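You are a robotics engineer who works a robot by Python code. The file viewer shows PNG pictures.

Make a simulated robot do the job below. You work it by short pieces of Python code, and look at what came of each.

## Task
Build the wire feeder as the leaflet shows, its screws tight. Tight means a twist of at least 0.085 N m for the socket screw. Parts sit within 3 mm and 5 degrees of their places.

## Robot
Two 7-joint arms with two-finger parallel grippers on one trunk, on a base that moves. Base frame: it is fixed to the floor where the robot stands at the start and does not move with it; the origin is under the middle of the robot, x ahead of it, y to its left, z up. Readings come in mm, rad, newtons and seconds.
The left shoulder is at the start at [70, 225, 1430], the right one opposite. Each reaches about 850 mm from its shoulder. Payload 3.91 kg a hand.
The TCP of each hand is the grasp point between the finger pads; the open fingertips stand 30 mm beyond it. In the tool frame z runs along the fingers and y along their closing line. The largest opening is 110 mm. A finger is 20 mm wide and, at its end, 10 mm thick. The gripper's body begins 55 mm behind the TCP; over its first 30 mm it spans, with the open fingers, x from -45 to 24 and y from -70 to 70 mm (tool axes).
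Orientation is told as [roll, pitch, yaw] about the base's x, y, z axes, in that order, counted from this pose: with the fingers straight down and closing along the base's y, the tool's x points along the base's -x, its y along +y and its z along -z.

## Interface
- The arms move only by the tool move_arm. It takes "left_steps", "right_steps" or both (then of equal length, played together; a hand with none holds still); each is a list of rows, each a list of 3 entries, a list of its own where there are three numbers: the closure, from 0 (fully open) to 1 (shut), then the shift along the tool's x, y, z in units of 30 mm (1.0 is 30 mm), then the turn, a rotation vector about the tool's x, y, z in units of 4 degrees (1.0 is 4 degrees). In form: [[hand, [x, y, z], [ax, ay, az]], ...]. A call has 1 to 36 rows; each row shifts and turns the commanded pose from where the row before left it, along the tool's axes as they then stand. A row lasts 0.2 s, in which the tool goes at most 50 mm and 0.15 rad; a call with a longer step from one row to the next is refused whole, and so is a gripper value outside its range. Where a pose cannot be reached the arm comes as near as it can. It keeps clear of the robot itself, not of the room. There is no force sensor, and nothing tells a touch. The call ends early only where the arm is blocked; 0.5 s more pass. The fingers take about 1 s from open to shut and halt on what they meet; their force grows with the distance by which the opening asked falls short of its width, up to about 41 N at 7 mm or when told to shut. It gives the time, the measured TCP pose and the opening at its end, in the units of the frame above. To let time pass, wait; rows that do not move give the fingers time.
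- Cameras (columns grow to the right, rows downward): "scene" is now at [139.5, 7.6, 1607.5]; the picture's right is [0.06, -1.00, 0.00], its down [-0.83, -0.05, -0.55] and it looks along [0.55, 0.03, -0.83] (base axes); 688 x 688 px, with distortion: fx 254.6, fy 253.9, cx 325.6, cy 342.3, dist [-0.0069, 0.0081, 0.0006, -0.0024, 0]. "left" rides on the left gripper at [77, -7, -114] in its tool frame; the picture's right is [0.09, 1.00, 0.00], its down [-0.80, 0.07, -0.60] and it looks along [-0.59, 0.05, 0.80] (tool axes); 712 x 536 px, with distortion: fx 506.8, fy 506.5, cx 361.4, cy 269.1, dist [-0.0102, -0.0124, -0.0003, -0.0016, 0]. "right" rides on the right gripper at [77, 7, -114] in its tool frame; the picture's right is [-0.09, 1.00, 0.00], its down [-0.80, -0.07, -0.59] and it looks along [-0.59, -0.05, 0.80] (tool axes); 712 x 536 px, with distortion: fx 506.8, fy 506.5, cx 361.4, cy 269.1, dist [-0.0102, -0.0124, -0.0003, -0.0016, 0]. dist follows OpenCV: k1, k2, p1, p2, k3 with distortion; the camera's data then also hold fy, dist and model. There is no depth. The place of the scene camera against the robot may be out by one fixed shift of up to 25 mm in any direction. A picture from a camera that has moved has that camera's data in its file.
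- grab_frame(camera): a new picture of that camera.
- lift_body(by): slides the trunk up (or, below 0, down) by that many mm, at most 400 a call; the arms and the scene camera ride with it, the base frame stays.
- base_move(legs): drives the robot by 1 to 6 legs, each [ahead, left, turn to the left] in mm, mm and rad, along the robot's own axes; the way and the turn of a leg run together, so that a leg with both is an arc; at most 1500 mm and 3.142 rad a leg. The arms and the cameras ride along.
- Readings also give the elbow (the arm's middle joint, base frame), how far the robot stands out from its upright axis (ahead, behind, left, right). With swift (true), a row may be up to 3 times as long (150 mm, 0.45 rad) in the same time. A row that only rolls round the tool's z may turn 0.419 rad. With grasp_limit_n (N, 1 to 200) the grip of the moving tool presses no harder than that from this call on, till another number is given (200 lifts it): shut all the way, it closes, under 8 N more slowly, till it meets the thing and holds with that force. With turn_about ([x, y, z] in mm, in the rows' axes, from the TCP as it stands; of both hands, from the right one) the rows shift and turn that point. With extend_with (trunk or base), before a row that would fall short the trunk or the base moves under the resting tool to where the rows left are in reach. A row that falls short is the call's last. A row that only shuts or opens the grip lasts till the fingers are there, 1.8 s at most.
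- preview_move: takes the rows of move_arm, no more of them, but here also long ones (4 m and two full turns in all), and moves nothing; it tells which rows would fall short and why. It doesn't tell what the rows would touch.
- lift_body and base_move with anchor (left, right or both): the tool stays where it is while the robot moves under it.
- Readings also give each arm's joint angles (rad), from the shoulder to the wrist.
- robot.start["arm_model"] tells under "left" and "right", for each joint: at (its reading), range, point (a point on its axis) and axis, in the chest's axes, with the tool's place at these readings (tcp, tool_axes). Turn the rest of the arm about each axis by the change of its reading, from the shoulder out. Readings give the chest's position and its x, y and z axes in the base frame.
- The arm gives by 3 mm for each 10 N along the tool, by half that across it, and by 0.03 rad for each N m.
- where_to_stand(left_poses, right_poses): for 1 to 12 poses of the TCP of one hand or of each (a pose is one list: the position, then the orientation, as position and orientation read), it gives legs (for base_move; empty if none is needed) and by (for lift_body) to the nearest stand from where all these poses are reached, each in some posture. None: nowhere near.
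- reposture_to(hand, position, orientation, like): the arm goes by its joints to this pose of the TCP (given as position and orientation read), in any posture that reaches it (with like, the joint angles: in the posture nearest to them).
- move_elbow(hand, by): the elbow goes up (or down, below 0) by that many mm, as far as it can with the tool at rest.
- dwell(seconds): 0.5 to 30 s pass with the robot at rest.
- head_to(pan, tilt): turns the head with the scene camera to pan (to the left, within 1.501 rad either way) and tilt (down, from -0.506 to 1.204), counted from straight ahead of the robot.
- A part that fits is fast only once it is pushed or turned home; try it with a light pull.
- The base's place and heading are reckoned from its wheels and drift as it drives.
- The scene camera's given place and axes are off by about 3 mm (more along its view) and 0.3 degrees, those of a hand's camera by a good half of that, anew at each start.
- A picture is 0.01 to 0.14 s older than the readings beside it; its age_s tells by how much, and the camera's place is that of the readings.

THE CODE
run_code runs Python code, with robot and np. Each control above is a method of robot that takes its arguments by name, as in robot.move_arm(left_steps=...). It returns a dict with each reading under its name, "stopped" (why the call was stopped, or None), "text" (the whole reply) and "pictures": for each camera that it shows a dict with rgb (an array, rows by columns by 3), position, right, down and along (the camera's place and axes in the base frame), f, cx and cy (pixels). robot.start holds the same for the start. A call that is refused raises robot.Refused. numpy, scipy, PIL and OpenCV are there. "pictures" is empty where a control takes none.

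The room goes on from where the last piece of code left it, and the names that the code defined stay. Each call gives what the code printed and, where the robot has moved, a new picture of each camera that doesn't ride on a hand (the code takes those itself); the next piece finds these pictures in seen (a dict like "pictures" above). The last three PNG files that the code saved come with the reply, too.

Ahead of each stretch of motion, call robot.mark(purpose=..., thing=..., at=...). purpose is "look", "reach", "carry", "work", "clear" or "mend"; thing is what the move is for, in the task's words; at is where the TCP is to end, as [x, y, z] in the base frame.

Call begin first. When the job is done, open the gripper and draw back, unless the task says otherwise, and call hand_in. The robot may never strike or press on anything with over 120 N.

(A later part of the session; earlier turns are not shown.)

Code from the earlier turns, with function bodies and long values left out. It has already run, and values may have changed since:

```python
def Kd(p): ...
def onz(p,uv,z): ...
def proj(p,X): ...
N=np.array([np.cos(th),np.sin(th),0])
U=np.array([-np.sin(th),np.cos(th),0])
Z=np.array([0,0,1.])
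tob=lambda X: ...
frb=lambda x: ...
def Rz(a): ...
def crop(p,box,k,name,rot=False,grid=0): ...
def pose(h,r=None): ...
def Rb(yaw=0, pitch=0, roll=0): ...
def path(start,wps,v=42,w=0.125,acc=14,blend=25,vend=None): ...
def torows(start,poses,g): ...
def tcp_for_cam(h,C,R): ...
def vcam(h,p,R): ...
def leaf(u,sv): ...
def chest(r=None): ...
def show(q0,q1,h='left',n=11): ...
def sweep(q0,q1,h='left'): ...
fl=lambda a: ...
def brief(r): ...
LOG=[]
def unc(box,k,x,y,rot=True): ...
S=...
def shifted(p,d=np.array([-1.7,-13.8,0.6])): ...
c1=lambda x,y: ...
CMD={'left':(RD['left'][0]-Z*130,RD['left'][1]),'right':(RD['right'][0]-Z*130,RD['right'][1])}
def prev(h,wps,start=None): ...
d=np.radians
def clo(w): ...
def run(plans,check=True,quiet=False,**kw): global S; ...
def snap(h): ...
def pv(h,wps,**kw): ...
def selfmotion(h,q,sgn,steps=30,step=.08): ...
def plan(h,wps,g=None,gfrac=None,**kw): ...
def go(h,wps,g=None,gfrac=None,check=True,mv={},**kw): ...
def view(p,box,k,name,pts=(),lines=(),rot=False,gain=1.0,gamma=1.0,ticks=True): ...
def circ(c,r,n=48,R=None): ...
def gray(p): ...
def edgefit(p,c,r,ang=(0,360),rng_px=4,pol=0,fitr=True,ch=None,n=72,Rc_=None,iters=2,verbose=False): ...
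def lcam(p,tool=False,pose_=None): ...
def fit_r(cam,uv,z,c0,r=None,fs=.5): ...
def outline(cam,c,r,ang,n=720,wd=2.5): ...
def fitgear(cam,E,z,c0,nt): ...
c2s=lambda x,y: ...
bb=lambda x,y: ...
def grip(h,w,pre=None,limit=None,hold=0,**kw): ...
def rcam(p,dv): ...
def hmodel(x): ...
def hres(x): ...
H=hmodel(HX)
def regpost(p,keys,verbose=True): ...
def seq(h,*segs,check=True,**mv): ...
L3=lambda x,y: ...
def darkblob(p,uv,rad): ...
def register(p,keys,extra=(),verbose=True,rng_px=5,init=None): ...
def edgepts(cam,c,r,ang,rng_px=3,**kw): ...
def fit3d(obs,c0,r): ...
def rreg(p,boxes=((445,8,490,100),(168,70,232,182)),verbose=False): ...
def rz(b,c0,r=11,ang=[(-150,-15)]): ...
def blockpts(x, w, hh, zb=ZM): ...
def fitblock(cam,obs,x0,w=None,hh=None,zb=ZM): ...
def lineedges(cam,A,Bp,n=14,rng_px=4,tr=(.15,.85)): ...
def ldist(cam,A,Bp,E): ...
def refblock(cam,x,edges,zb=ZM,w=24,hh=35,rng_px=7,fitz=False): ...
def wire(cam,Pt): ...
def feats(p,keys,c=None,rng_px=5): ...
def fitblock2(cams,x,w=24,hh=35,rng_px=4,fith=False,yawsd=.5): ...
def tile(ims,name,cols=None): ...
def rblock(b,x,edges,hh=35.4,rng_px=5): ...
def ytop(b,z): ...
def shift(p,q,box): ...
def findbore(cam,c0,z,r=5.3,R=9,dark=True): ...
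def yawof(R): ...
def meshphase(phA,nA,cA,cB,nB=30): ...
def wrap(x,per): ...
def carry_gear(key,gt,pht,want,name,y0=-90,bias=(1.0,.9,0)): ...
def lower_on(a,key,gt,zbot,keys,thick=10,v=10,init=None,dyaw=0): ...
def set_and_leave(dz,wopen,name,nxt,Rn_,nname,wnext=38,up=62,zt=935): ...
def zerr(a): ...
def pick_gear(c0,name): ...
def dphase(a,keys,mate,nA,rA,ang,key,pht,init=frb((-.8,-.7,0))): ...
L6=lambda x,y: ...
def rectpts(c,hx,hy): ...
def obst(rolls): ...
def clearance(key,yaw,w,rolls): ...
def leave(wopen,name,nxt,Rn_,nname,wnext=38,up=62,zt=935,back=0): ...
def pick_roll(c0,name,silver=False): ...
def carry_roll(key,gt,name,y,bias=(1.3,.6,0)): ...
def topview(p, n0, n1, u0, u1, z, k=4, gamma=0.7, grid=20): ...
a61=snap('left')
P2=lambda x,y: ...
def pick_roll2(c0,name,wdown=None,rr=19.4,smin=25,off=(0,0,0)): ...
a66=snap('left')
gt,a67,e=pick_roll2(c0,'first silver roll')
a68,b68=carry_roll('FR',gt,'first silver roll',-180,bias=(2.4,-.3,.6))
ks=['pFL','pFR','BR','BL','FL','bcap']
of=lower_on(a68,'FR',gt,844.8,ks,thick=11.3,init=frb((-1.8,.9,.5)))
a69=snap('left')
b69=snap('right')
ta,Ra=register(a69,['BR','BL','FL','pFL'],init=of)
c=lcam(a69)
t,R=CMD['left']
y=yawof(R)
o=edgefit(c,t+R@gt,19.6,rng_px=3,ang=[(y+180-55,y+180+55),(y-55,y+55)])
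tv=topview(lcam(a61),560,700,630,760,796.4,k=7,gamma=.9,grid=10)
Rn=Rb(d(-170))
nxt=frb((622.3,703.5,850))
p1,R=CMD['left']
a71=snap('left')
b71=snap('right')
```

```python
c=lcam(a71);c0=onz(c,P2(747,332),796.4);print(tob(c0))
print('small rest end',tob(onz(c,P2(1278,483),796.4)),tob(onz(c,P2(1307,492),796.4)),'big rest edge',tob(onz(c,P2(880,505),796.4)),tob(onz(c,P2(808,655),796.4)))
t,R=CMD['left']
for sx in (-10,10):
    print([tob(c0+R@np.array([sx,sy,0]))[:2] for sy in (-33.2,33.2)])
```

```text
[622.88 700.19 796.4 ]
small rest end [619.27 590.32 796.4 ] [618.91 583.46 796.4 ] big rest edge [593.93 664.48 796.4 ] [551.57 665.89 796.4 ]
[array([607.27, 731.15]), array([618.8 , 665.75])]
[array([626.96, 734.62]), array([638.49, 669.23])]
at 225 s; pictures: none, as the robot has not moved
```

```python
def pick_roll2(c0,name,wdown=None,rr=19.5,smin=25,off=(0,0,0),dyaw=0):
    a=snap('left');c=lcam(a);t,R=CMD['left'];ze=.8*zerr(a);zf=796.4-ze
    cb,s_=findbore(c,c0,zf,r=5.6,R=6);assert s_>smin,s_
    o=edgefit(c,cb,rr,rng_px=3.5);print(' roll at',tob(o[0]),np.array(o[1:3]),tob(cb));assert abs(o[1]-19.5)<.6 and o[2]<.2
    g_=o[0]+Z*21.6+frb(off);R=Rz(d(dyaw))@R
    robot.mark(purpose='reach',thing=name,at=fl(g_))
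    seq('left',*([('s',wdown)] if wdown else []),('m',[(g_+Z*18,R),(g_,R)],dict(v=9,acc=6,vend=4,blend=4)),('g',0));assert 36<S['left_width']<42
    a=snap('left');c=lcam(a);y=yawof(R)
    cb,s_=findbore(c,g_,g_[2]-21.5,r=5.6,R=4)
    o=edgefit(c,cb,rr,rng_px=3,ang=[(y+180-55,y+180+55),(y-55,y+55)]);gt=R.T@(o[0]-g_);print(' in hand',gt,np.array(o[1:3]))
    return gt,a,o[3]
gt,a72,e=pick_roll2(c0,'second silver roll',wdown=43,dyaw=6)
view(a72,(0,0,712,400),2,'l.png',pts=e[::3])
```

```text
cam 134 left vs cmd (bench) [ 1.3  -0.79  0.8 ] [-0.18  0.28  0.16]
 roll at [623.01 700.67 796.96] [19.42  0.07] [623.19 700.82 796.96]
left n 6 t 227.3 cmd [623.01 700.67 818.56] err [ 0.18 -0.9   1.04] [-0.03  0.11  0.18] w 38.6 q [ 1.67  2.   -2.42  1.35 -0.81  0.11 -1.33] cz 1304.2
 cam 135 left vs cmd (bench) [ 0.55 -0.28  1.14] [-0.11  0.19  0.32]
 in hand [ 0.96 -0.28 21.5 ] [19.33  0.11]
at 227 s; pictures: scene, l.png
```

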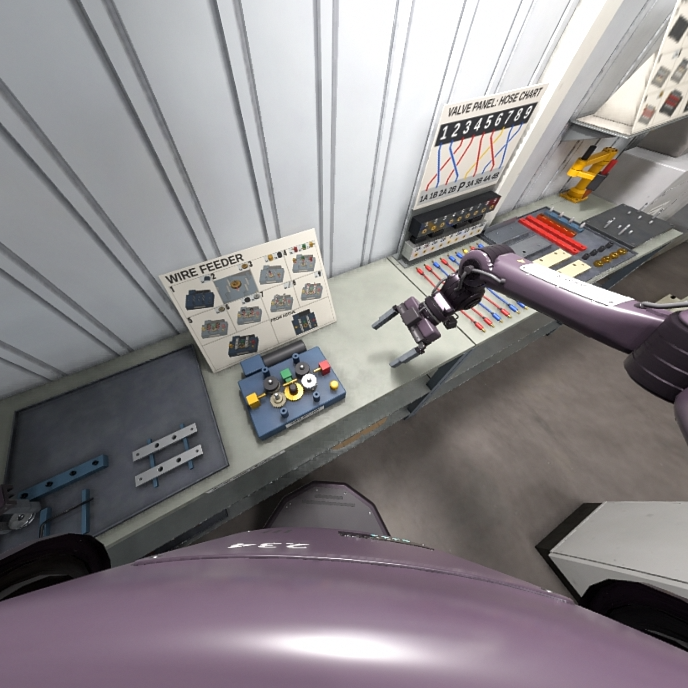

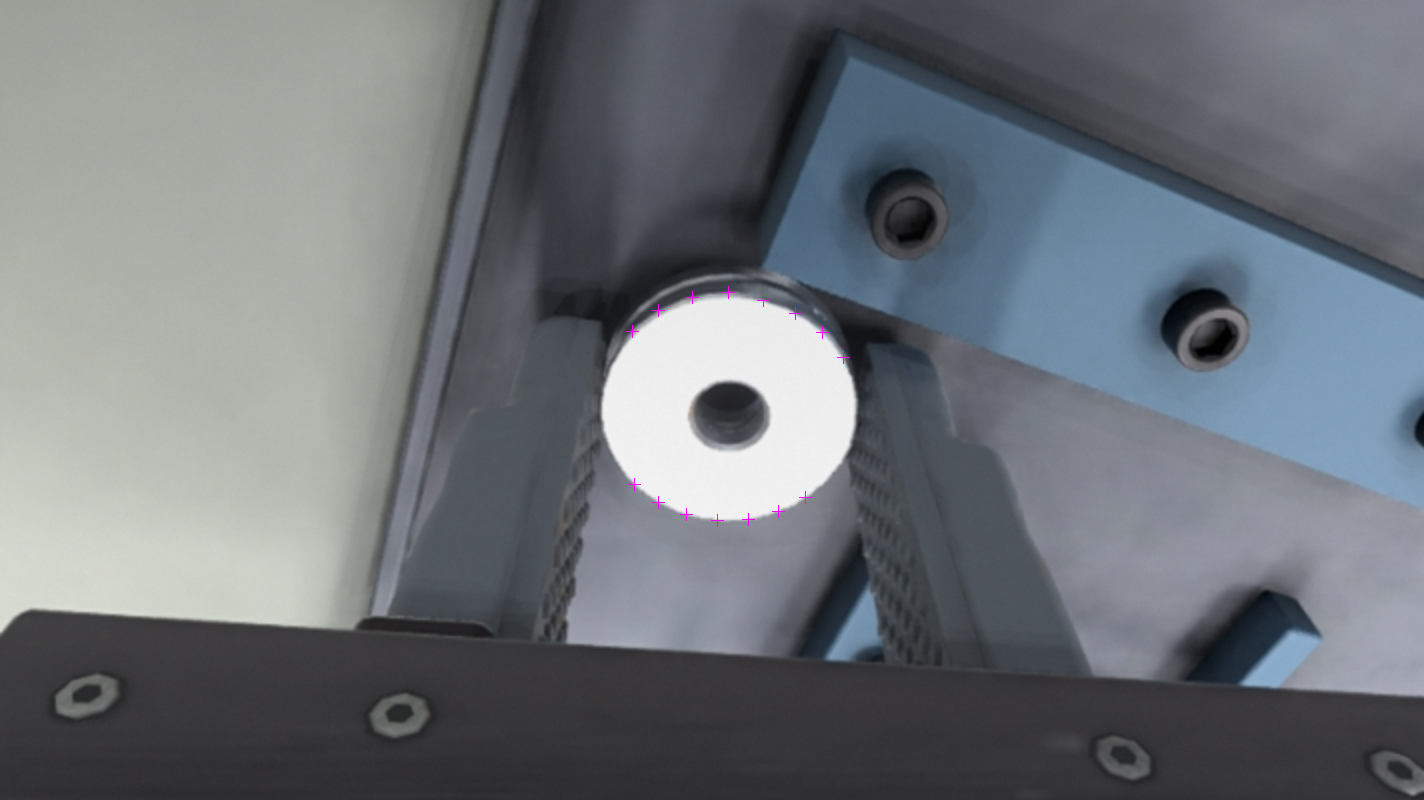

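```python
def inhand_roll(a,gt,rtrue=19.55):
    c=lcam(a);t,R=a['cmd'];y=yawof(R)
    o=edgefit(c,t+R@gt,19.5,rng_px=3,ang=[(y+180-55,y+180+55),(y-55,y+55)])
    X=c['position']+(o[0]-c['position'])*rtrue/o[1];print(R.T@(o[0]-t),o[1:3],'scaled',R.T@(X-t));return R.T@(X-t)
inhand_roll(a72,gt)
gt=np.array([.4,-.1,22.5])
a73,b73=carry_roll('FL',gt,'second silver roll',-180,bias=(1.8,-.6,.3))
inhand_roll(a73,gt)
ks=['pFL','pFR','BR','BL','FR','bcap']
t,R=CMD['left']
view(a73,(0,0,712,400),2,'l.png',pts=[proj(lcam(a73,pose_=(t+frb((-1.8,.6,0)),R)),H[k])[0] for k in ks]);view(b73,(220,100,480,300),5,'r.png',rot=True)
```

```text
[ 0.96 -0.29 21.5 ] (np.float64(19.32555242759224), 0.10266267510888305) scaled [ 0.09 -0.21 23.06]
left n 21 t 232.4 cmd [599.86 117.68 905.1 ] err [ 0.75 -0.34  1.8 ] [0.11 0.06 0.26] w 38.6 q [ 1.49  0.7  -1.95  1.95 -1.19 -0.22  0.2 ] cz 1304.5
 cam 136 left vs cmd (bench) [-0.16 -1.14  0.7 ] [0.12 0.14 0.19]
 cam 137 right vs cmd (bench) [-0.37  0.22 -0.  ] [ 0.19  0.19 -0.27]
[ 0.56  0.05 22.5 ] (np.float64(19.541817645318236), 0.08329884020084322) scaled [ 0.53  0.05 22.56]
at 232 s; pictures: scene, l.png, r.png
```

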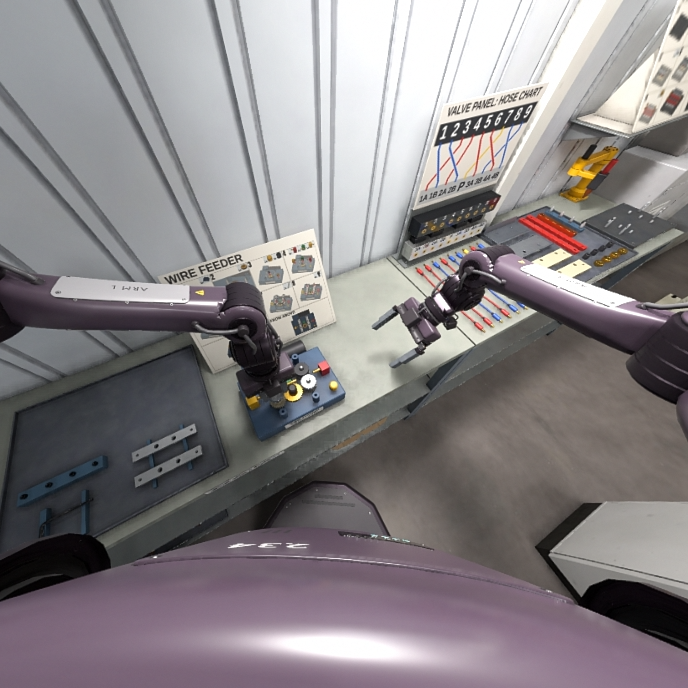

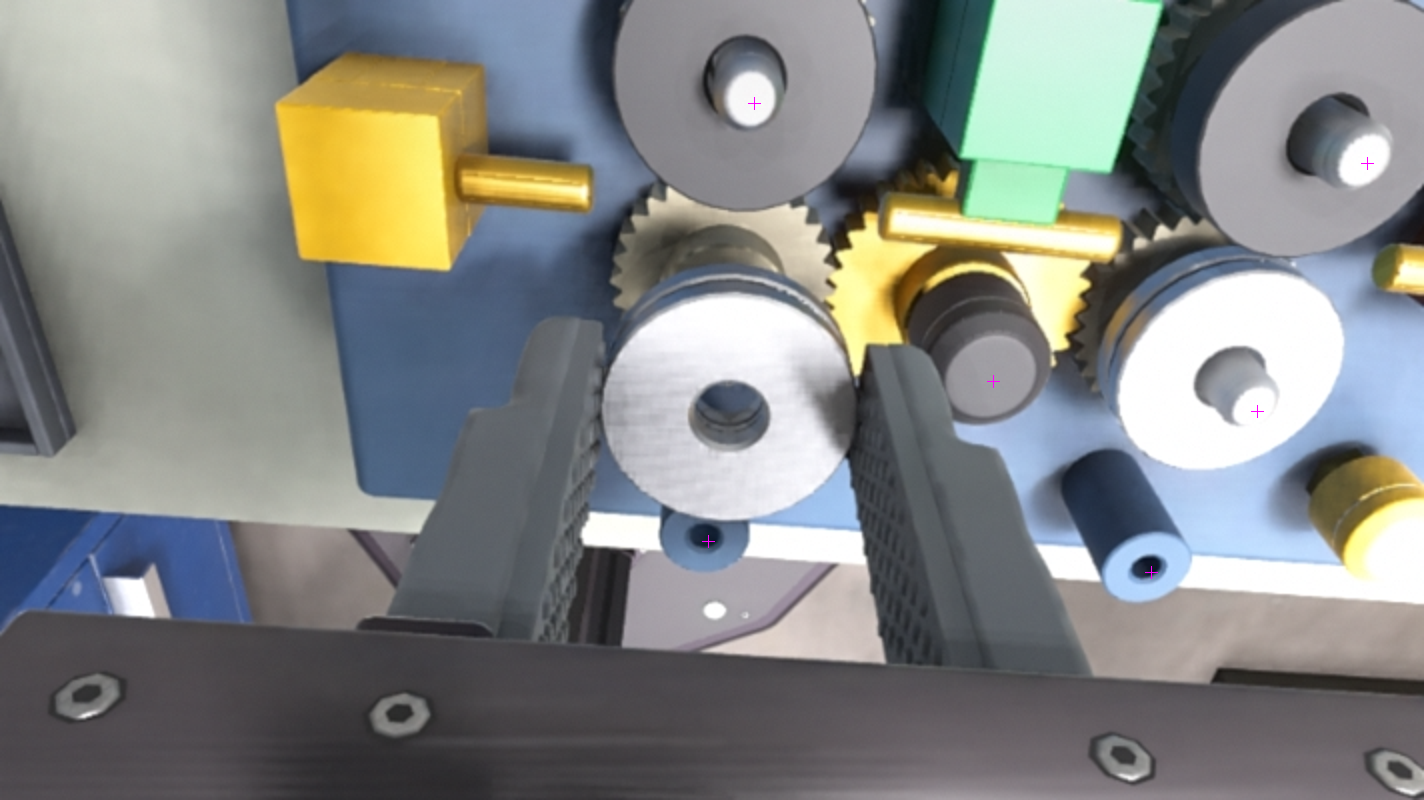

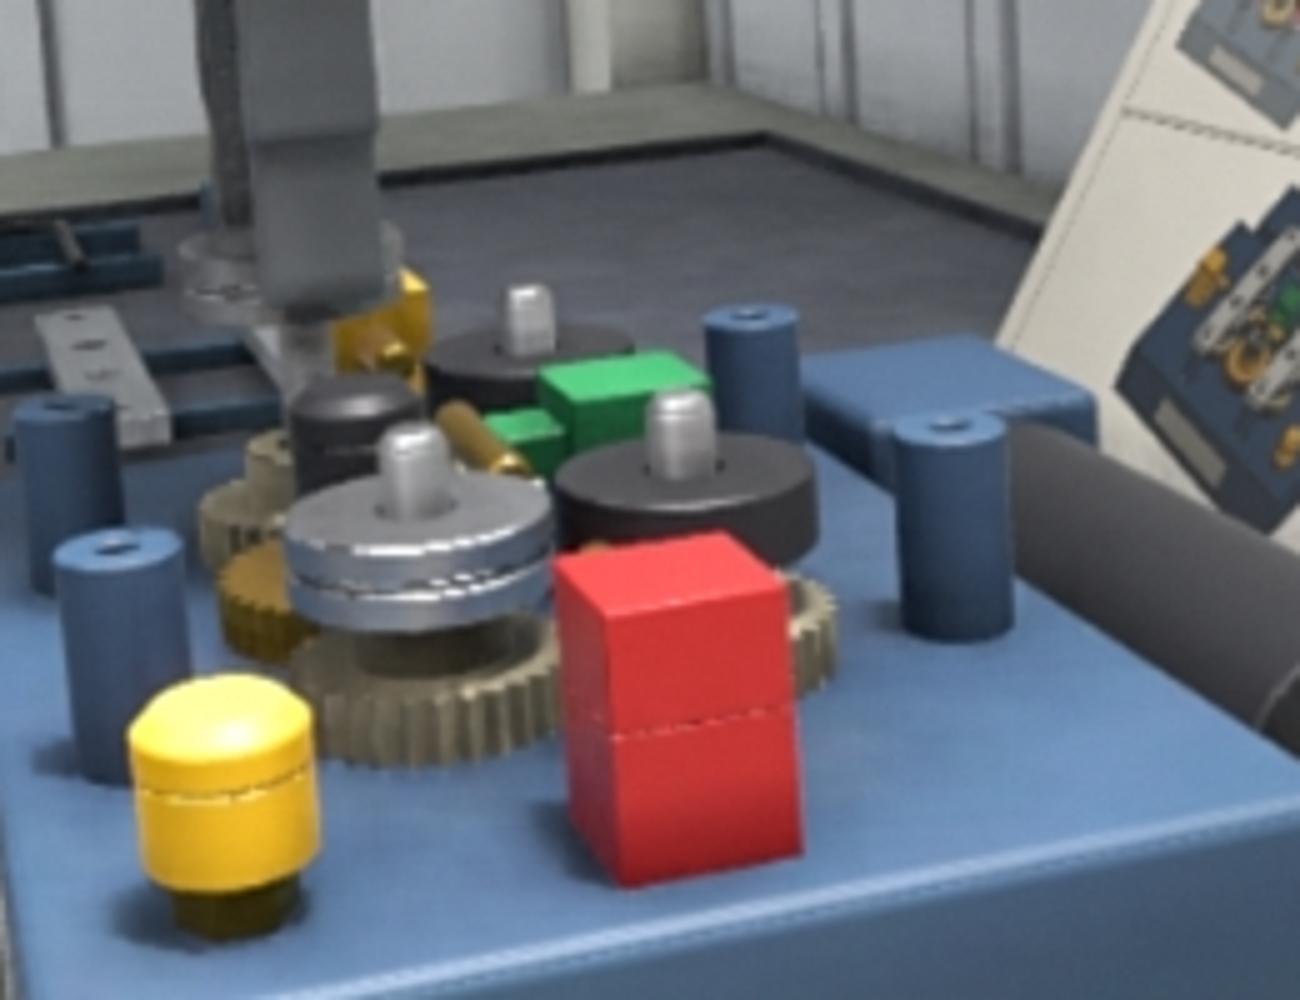

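```python
gt=np.array([.55,.05,22.5])
ks=['pFL','pFR','BR','BL','bcap']
of=lower_on(a73,'FL',gt,844.6,ks,thick=11.3,init=frb((-2.4,0,0)))
a74=snap('left');b74=snap('right')
ta,Ra=register(a74,['BL','pFR','bcap'],init=of)
inhand_roll(a74,gt)
print('roll top',tob(ta+Ra@gt))
view(a74,(0,0,712,400),2,'l.png');view(b74,(220,100,480,260),5,'r.png',rot=True)
```

```text
reg 136 offset [-2.18 -0.09  0.29] rot [-0.1   0.28  0.08] res [ 0.99  0.18  0.16  0.99 -0.59 -0.49 -0.08 -0.62 -0.82  0.  ]
  correct [0.34 0.87 0.  ] bottom now 871.5866939064663
left n 5 t 233.7 cmd [600.2  118.56 878.11] err [0.41 0.37 1.69] [-0.11 -0.17  0.26] w 38.6 q [ 1.44  0.69 -1.97  1.9  -1.14 -0.26  0.16] cz 1304.6
 cam 138 left vs cmd (bench) [-0.   -0.68  2.49] [-0.14 -0.04  0.2 ]
 cam 139 right vs cmd (bench) [-0.34  0.12 -0.  ] [ 0.2   0.19 -0.26]
  reg 138 offset [-1.28  0.57  2.28] rot [-0.05  0.05 -0.04] res [-0.15  0.15 -0.15  0.77  0.34 -4.1 ]
[ 0.49  0.   22.5 ] (np.float64(19.562234397315372), 0.07641904194445637) scaled [ 0.53 -0.   22.42]
roll top [599.45 119.06 857.89]
at 234 s; pictures: scene, l.png, r.png
```

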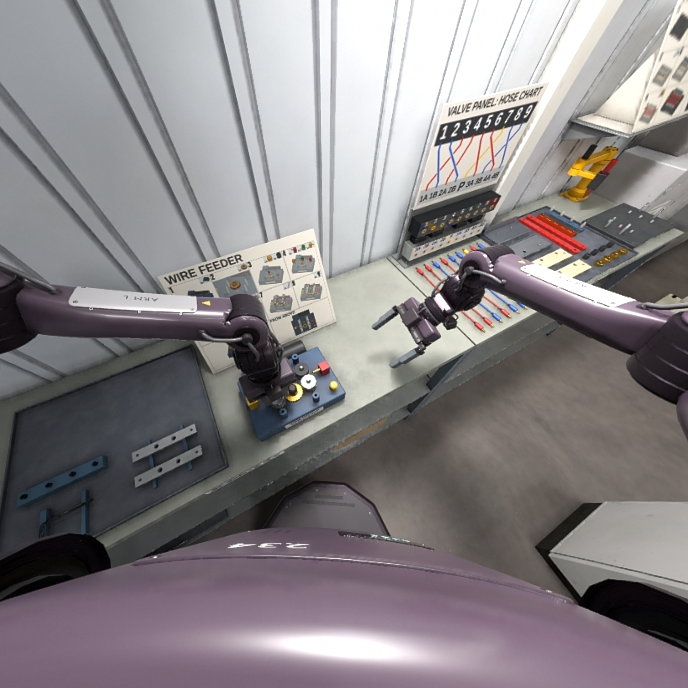

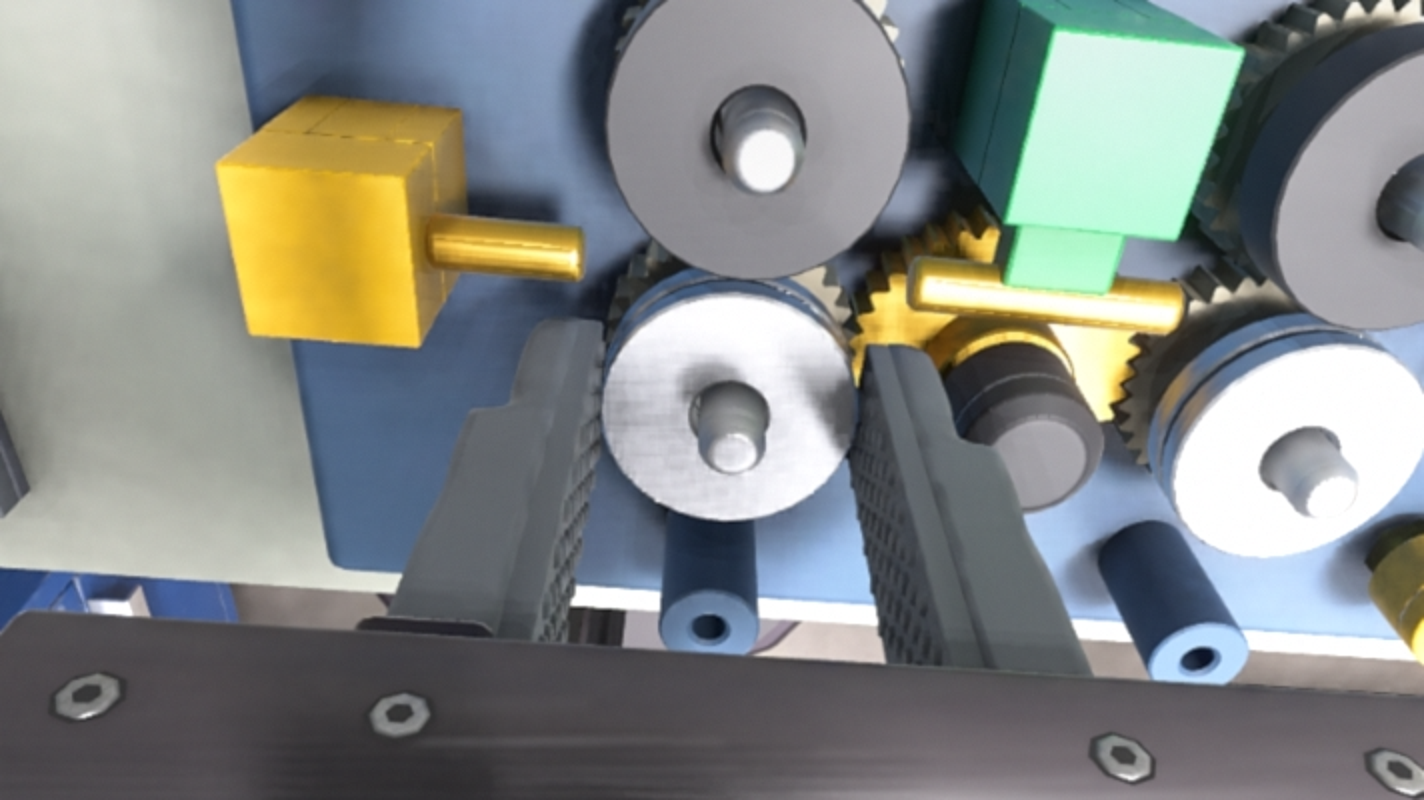

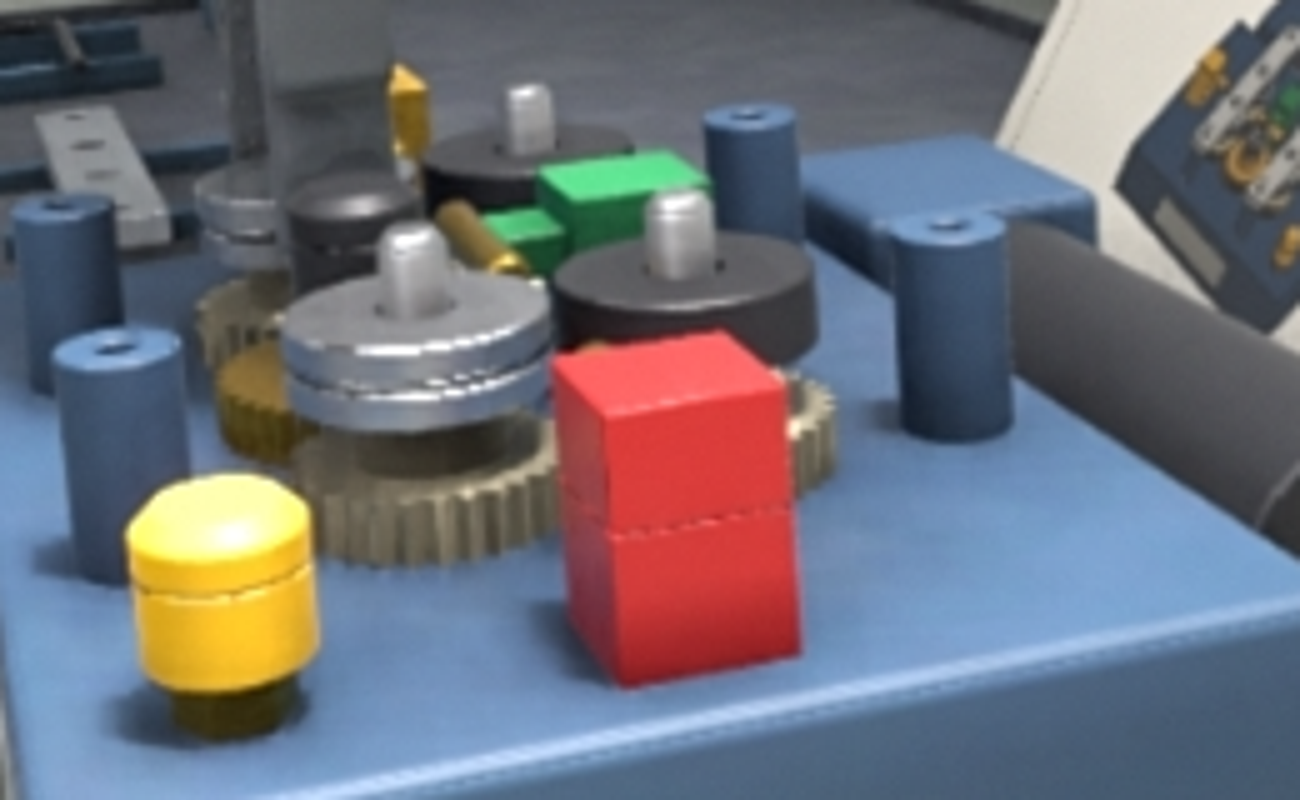

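```python
print(np.linalg.norm(H['pFL']-H['pBL']),np.linalg.norm(H['pFR']-H['pBR']),np.linalg.norm(H['FL']-H['BL']))
c=lcam(a66)
for z in (801,802,803,804):
    h1=onz(c,P2(261,581),z);h2=onz(c,P2(877,618),z);h3=onz(c,P2(672,605),z)
    print(z,tob(h1),tob(h2),tob(h3),np.linalg.norm(h1-h2))
view(a66,(80,240,240,330),10,'l.png');view(a66,(280,240,470,340),10,'l2.png')
```

```text
128.20213838511606 128.20213838511597 41.514244868853126
801 [642.65 472.46 801.  ] [643.78 345.11 801.  ] [643.61 388.3  801.  ] 127.35522998297849
802 [643.5  471.94 802.  ] [644.63 345.38 802.  ] [644.46 388.31 802.  ] 126.56762806595326
803 [644.35 471.43 803.  ] [645.47 345.66 803.  ] [645.3  388.32 803.  ] 125.78002614892803
804 [645.21 470.92 804.  ] [646.32 345.93 804.  ] [646.15 388.33 804.  ] 124.99242423190282
at 234 s; pictures: l.png, l2.png
```

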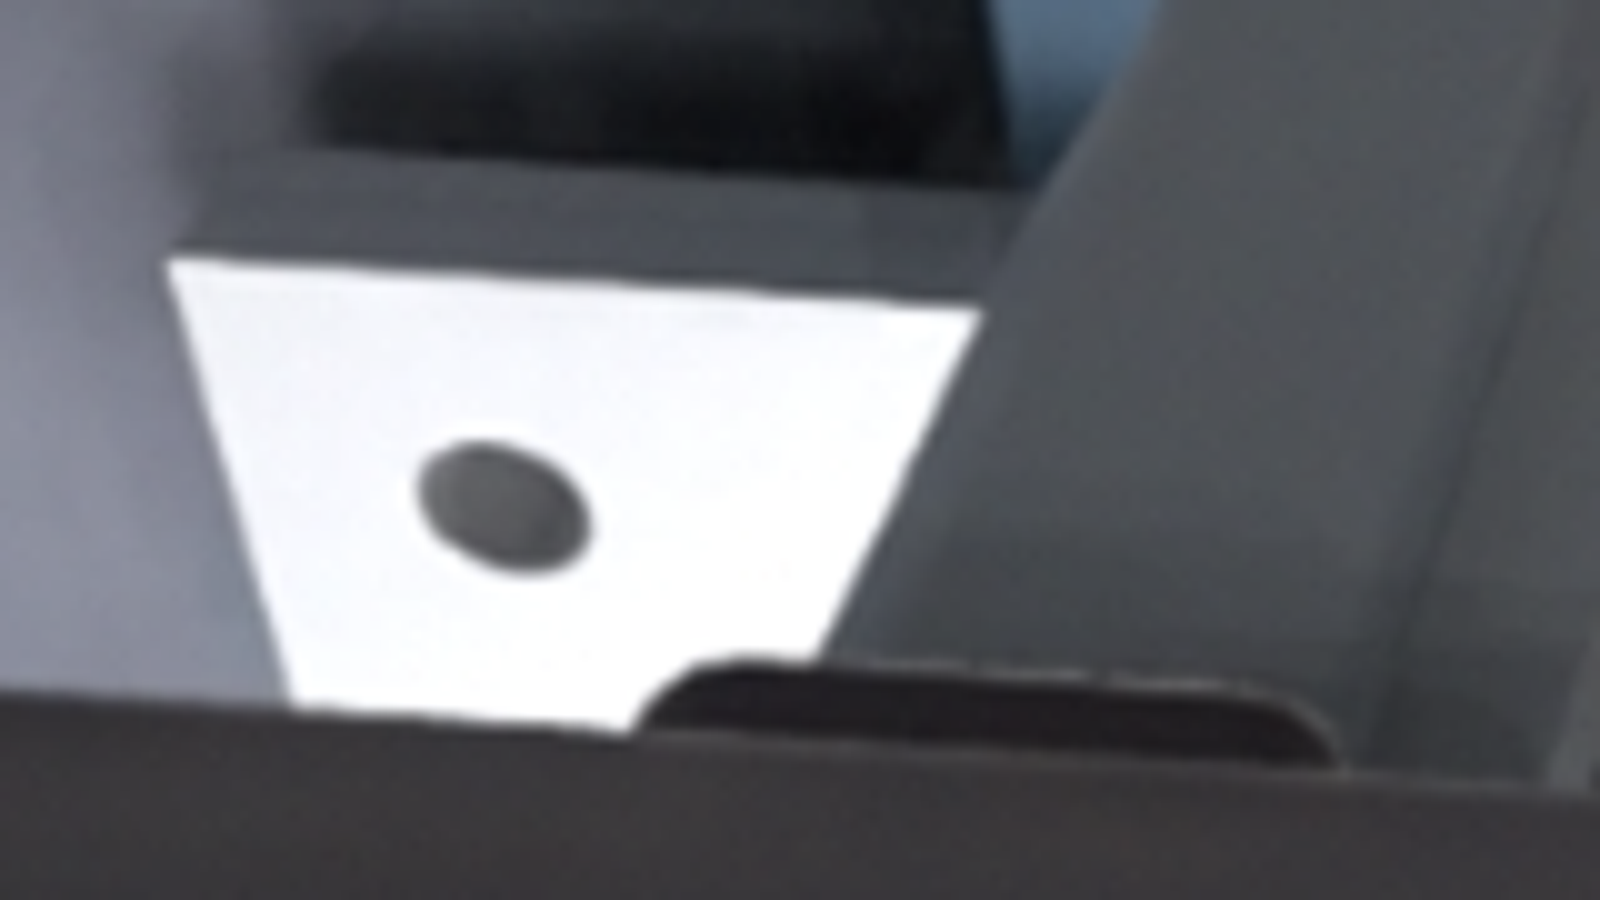

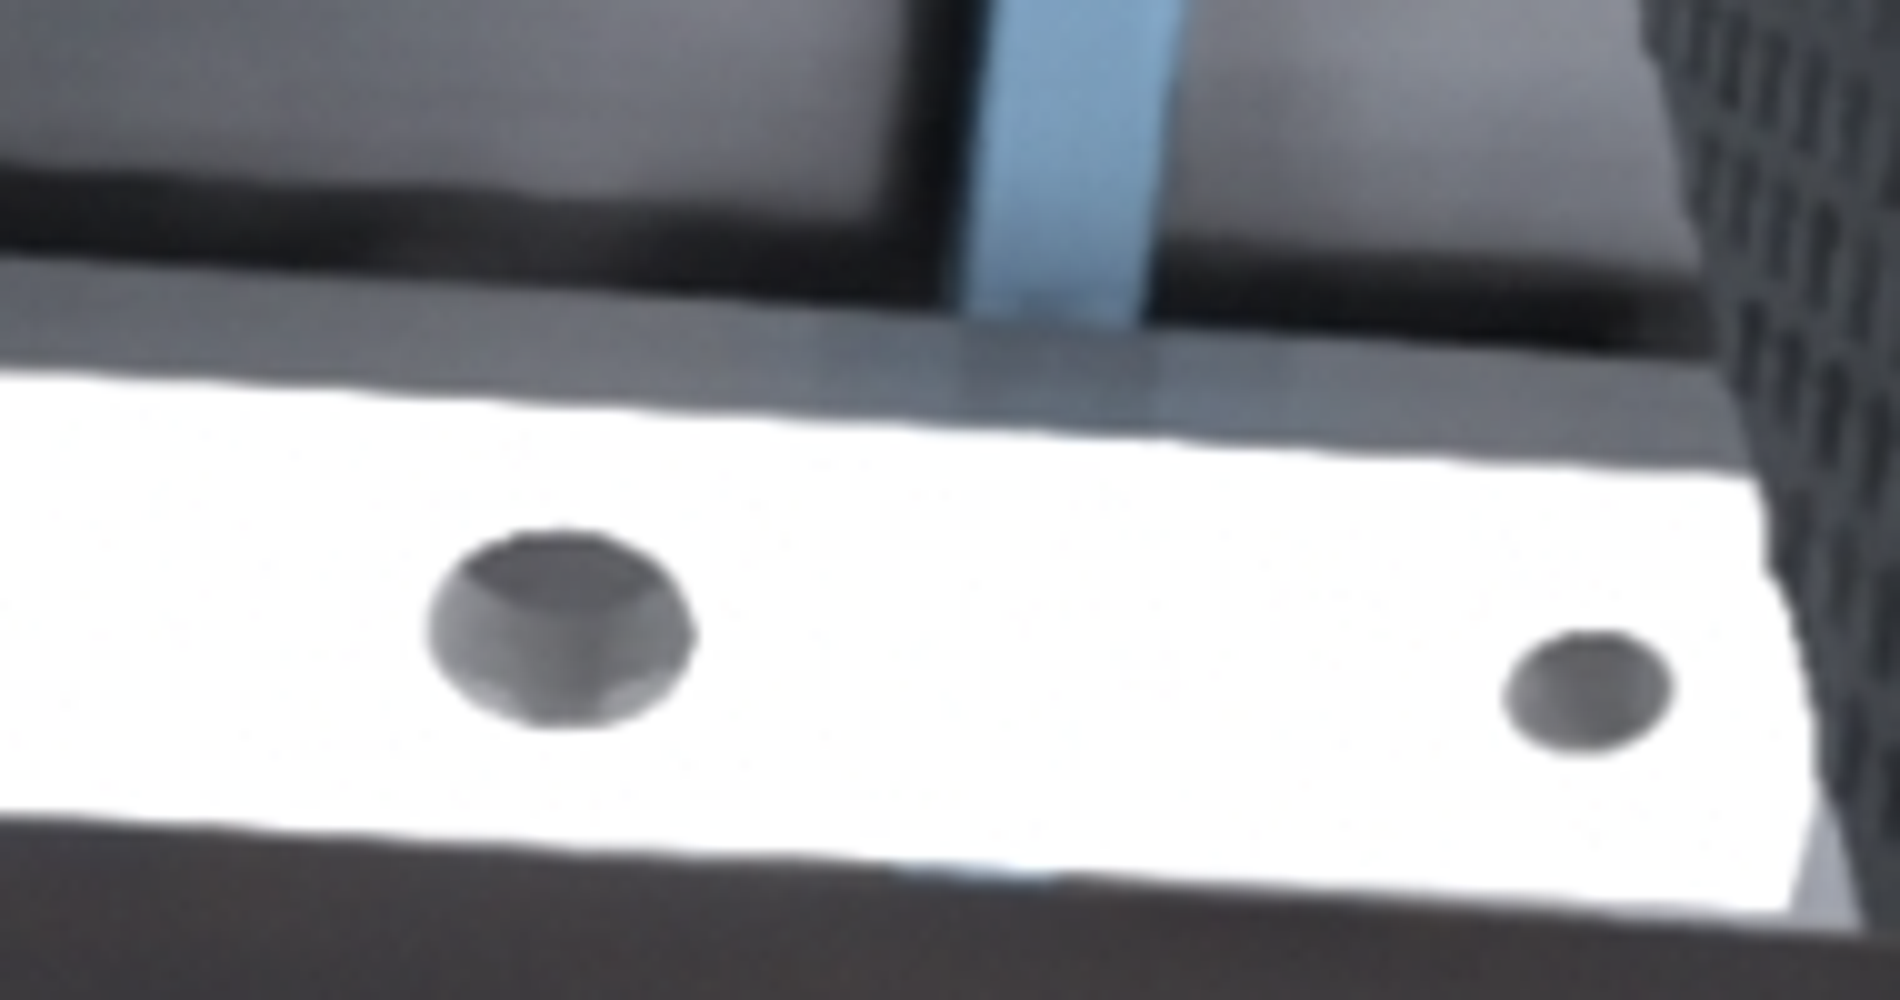

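```python
c=lcam(a66);z=800.
hs=[edgefit(c,onz(c,P2(*uv),z),r,rng_px=3) for uv,r in (((261,581),3.3),((877,618),3.3),((672,605),5.3))]
for h in hs: print(tob(h[0]),h[1:3])
print(np.linalg.norm(hs[0][0]-hs[1][0]))
Q=lambda x,y,x0,y0,k:np.array([x0+(x+.5)/k-.5,y0+(y+.5)/k-.5])
e1=onz(c,Q(600,405,280,240,10),z);print('edge',tob(e1),'corner',tob(onz(c,Q(168,258,80,240,10),z)))
for t_ in (5,6,7,8): print(t_,(proj(c,e1-Z*t_)[0]+.5-[280,240])*10)
# the other view (black cap pick)
c=lcam(LOG[23])
for z in (799,800,801):
    pts=[onz(c,Q(x,y,330,160,4),z) for x,y in ((253,572),(715,403),(1265,203),(1400,17),(1427,268),(1345,712))]
    print(z,[tob(p_)[:2] for p_ in pts],np.linalg.norm(pts[0]-pts[2]),np.linalg.norm(pts[3]-pts[4]))
z=800;e1=onz(c,Q(1000,167,330,160,4),z)
for t_ in (0,5,6,7,8): print(t_,(proj(c,e1-Z*t_)[0]+.5-[330,160])*4)
```

```text
[641.74 473.09 800.  ] (np.float64(3.4166869107164937), 0.0016413786925078)
[642.93 344.78 800.  ] (np.float64(3.441932197689037), 0.04713867041679509)
[642.53 388.31 800.  ] (np.float64(5.494392848253549), 0.04864226704533081)
128.31455970907925
edge [654.64 387.44 800.  ] corner [653.55 484.13 800.  ]
5 [604.7  331.63]
6 [605.52 317.2 ]
7 [606.33 302.88]
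8 [607.14 288.66]
799 [array([581.8 , 386.06]), array([581.15, 427.76]), array([580.65, 471.63]), array([568.58, 482.61]), array([592.31, 482.77]), array([640.98, 472.1 ])] 85.57904923116804 23.724436216625442
800 [array([581.  , 386.34]), array([580.36, 427.73]), array([579.86, 471.28]), array([567.88, 482.18]), array([591.43, 482.34]), array([639.74, 471.75])] 84.95071553637239 23.550247991833807
801 [array([580.2 , 386.62]), array([579.56, 427.71]), array([579.07, 470.94]), array([567.18, 481.76]), array([590.55, 481.91]), array([638.51, 471.4 ])] 84.32238184157673 23.37605976704215
0 [1000.5  167.5]
5 [978.21 136.24]
6 [973.89 130.18]
7 [969.61 124.18]
8 [965.37 118.25]
at 234 s; pictures: none, as the robot has not moved
```

```python
Rn=Rb(d(-89.6));nxt=frb((641.5,423.5,852))
a75=leave(43,'silver roll',nxt,Rn,'first grey bar',wnext=36)
a76=snap('left');b76=snap('right')
view(a76,(0,0,712,400),2,'l.png',gamma=1);view(b76,(220,100,480,260),5,'r.png',rot=True)
```

```text
left n 1 t 234.6 cmd [600.2  118.56 878.11] err [-0.71  1.15  0.29] [-0.06  0.06 -0.25] w 42.7 q [ 1.43  0.69 -1.97  1.9  -1.13 -0.26  0.15] cz 1304.5
 cam 140 left vs cmd (bench) [-1.08  0.01  0.19] [ 0.03  0.03 -0.24]
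left n 18 t 239.3 cmd [641.5 423.5 852. ] err [-0.14 -0.01 -0.8 ] [-0.11 -0.   -0.01] w 35.7 q [ 1.32  1.67 -2.06  1.99 -0.87 -0.25  0.77] cz 1303.0
 cam 141 left vs cmd (bench) [ 0.25  0.25 -0.4 ] [-0.3   0.02 -0.04]
 cam 142 right vs cmd (bench) [ 0.45 -0.03 -0.5 ] [ 0.05  0.17 -0.19]
at 239 s; pictures: scene, l.png, r.png
```

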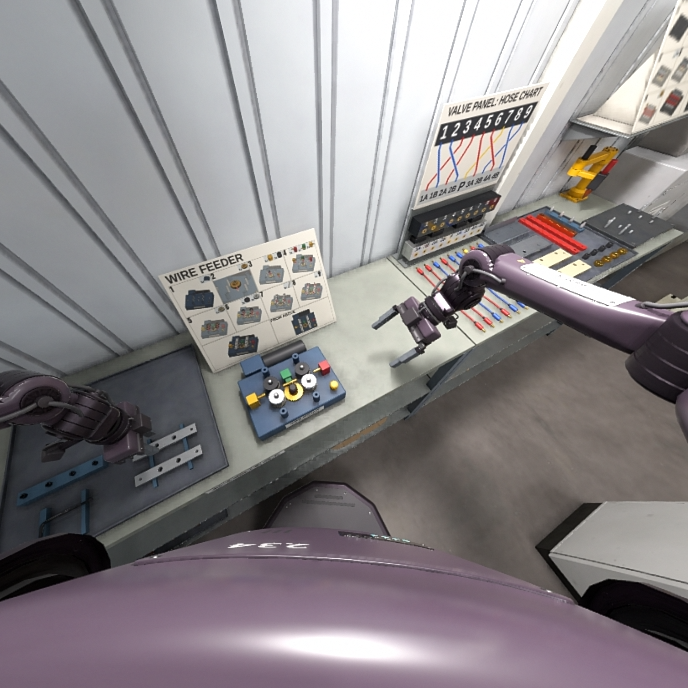

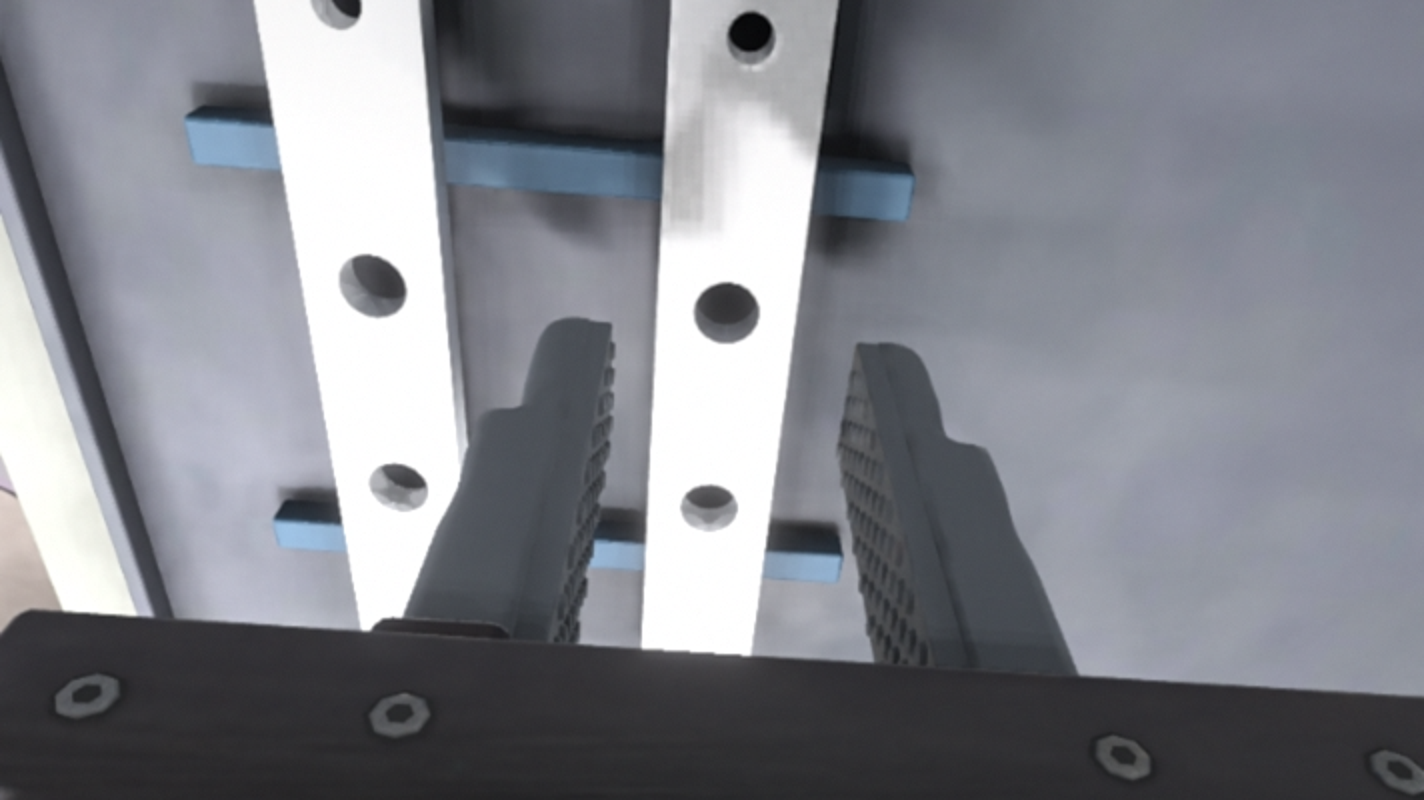

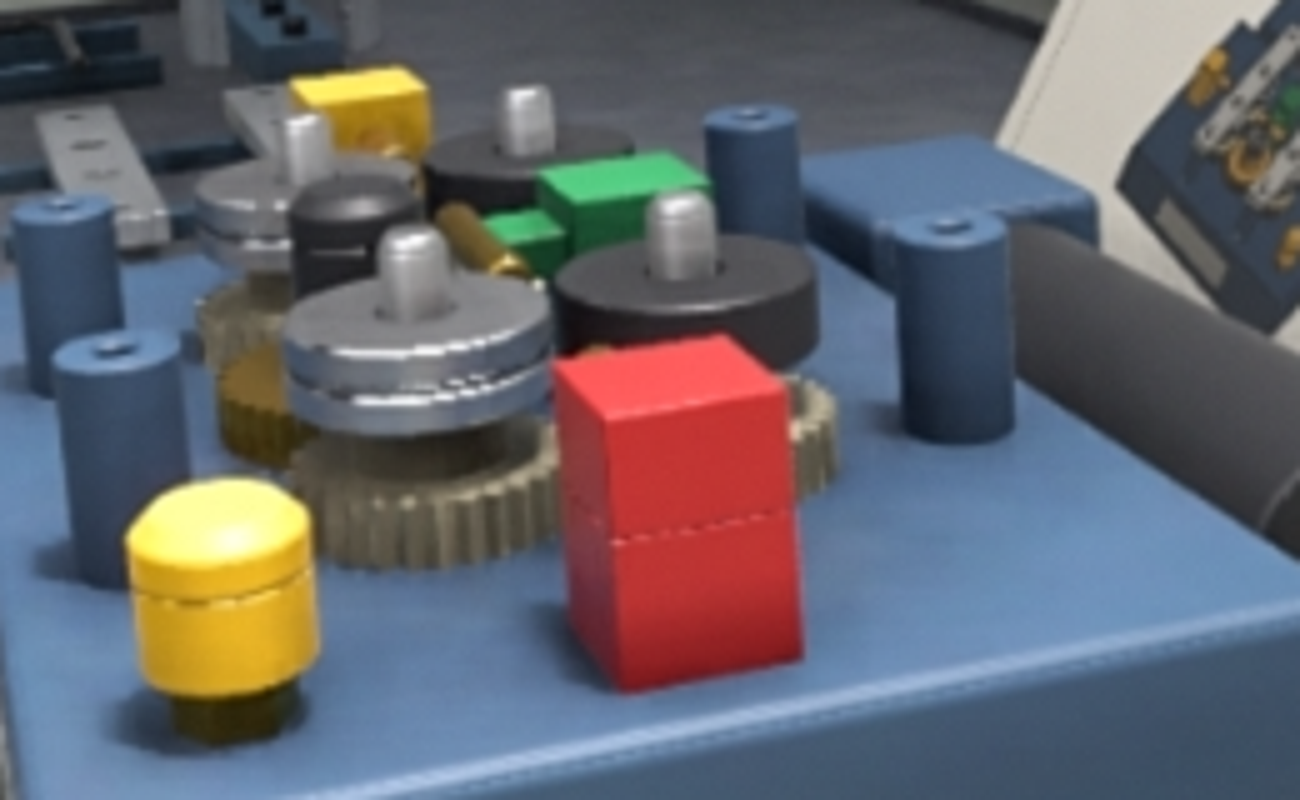

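```python
def barfit(c,px,z,name=''):
    hs=[edgefit(c,onz(c,P2(*uv),z),r,rng_px=3) for uv,r in zip(px,(3.4,5.5,5.5))]
    for h in hs: print('  ',tob(h[0]),np.array(h[1:3]))
    L=np.linalg.norm(hs[0][0]-hs[2][0]);k=84.86/L
    P=[c['position']+(h[0]-c['position'])*k for h in hs]
    dv=P[0]-P[2];dv/=np.linalg.norm(dv)
    print(name,'L',L,np.linalg.norm(hs[1][0]-hs[2][0]),'z by scale',P[0][2],'centre',tob((P[1]+P[2])/2),'dir',np.degrees(np.arctan2(dv@U,dv@N)))
    return (P[1]+P[2])/2,dv,hs
c=lcam(a76)
cA,dA,_=barfit(c,[(751,39),(727,313),(709,507)],800,'A')
cB,dB,_=barfit(c,[(337,3),(373,286),(398,487)],800,'B')
print(zerr(a76))
```

```text
[640.26 471.17 800.  ] [3.54 0.04]
   [640.78 427.42 800.  ] [5.61 0.01]
   [641.26 386.17 800.  ] [5.54 0.04]
A L 85.00377303210512 41.252224496642654 z by scale 800.2785690275039 centre [641.   406.96 800.28] dir 90.67165570538381
   [579.55 470.63 800.  ] [3.76 0.09]
   [580.19 426.63 800.  ] [5.6 0. ]
   [580.76 385.37 800.  ] [5.53 0.04]
B L 85.2625923579195 41.26178073084992 z by scale 800.7776793962703 centre [580.72 406.44 800.78] dir 90.81320334015832
-0.7499999999999659
at 239 s; pictures: none, as the robot has not moved
```

```python
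def grip_bar(cc,dv,name):
    ang=np.arctan2(dv@U,dv@N);R=Rb(ang-np.pi)
    g_=cc+dv*15+Z*23.7
    robot.mark(purpose='reach',thing=name,at=fl(g_))
    seq('left',('m',[(g_+Z*14,R),(g_,R)],dict(v=11,acc=6,vend=4,blend=4)),('g',0));assert 20<S['left_width']<26
    return snap('left')
def bar_inhand(a,x0=-15,z=23.7):
    c=lcam(a);t,R=a['cmd'];hs=[]
    for x,r in ((64.1,3.45),(20.76,5.5),(-20.76,5.5)):
        X=t+R@np.array([x0+x,0,z]);cb,_=findbore(c,X,X[2],r=r,R=3);hs.append(edgefit(c,cb,r,rng_px=3))
    L=np.linalg.norm(hs[0][0]-hs[2][0]);k=84.86/L
    P=[R.T@(c['position']+(h[0]-c['position'])*k-t) for h in hs]
    for h,p_ in zip(hs,P): print('   hole',R.T@(h[0]-t),np.array(h[1:3]),'scaled',p_)
    print('   L',L,np.linalg.norm(hs[1][0]-hs[2][0]),'angle',np.degrees(np.arctan2(*(P[0]-P[2])[[1,0]])))
    return P,hs
a77=grip_bar(cA,dA,'first grey bar')
P,hs=bar_inhand(a77)
view(a77,(60,0,660,400),2,'l.png',pts=np.vstack([h[3][::6] for h in hs]))
```

```text
left n 6 t 241.3 cmd [640.83 421.95 823.98] err [ 0.36 -0.74  0.02] [-0.23  0.11 -0.28] w 23.2 q [ 1.27  1.59 -2.1   1.93 -0.77 -0.25  0.78] cz 1303.0
 cam 143 left vs cmd (bench) [0.12 0.91 0.62] [-0.23  0.1  -0.32]
   hole [51.31 -0.52 23.7 ] [2.8  0.11] scaled [51.5  -0.58 22.65]
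   hole [ 6.75 -0.01 23.7 ] [5.58 0.03] scaled [ 7.28 -0.07 22.65]
   hole [-34.21   0.12  23.7 ] [5.54 0.01] scaled [-33.36   0.06  22.65]
   L 85.51721182246659 40.956091782706636 angle -0.4311268323607065
at 241 s; pictures: scene, l.png
```

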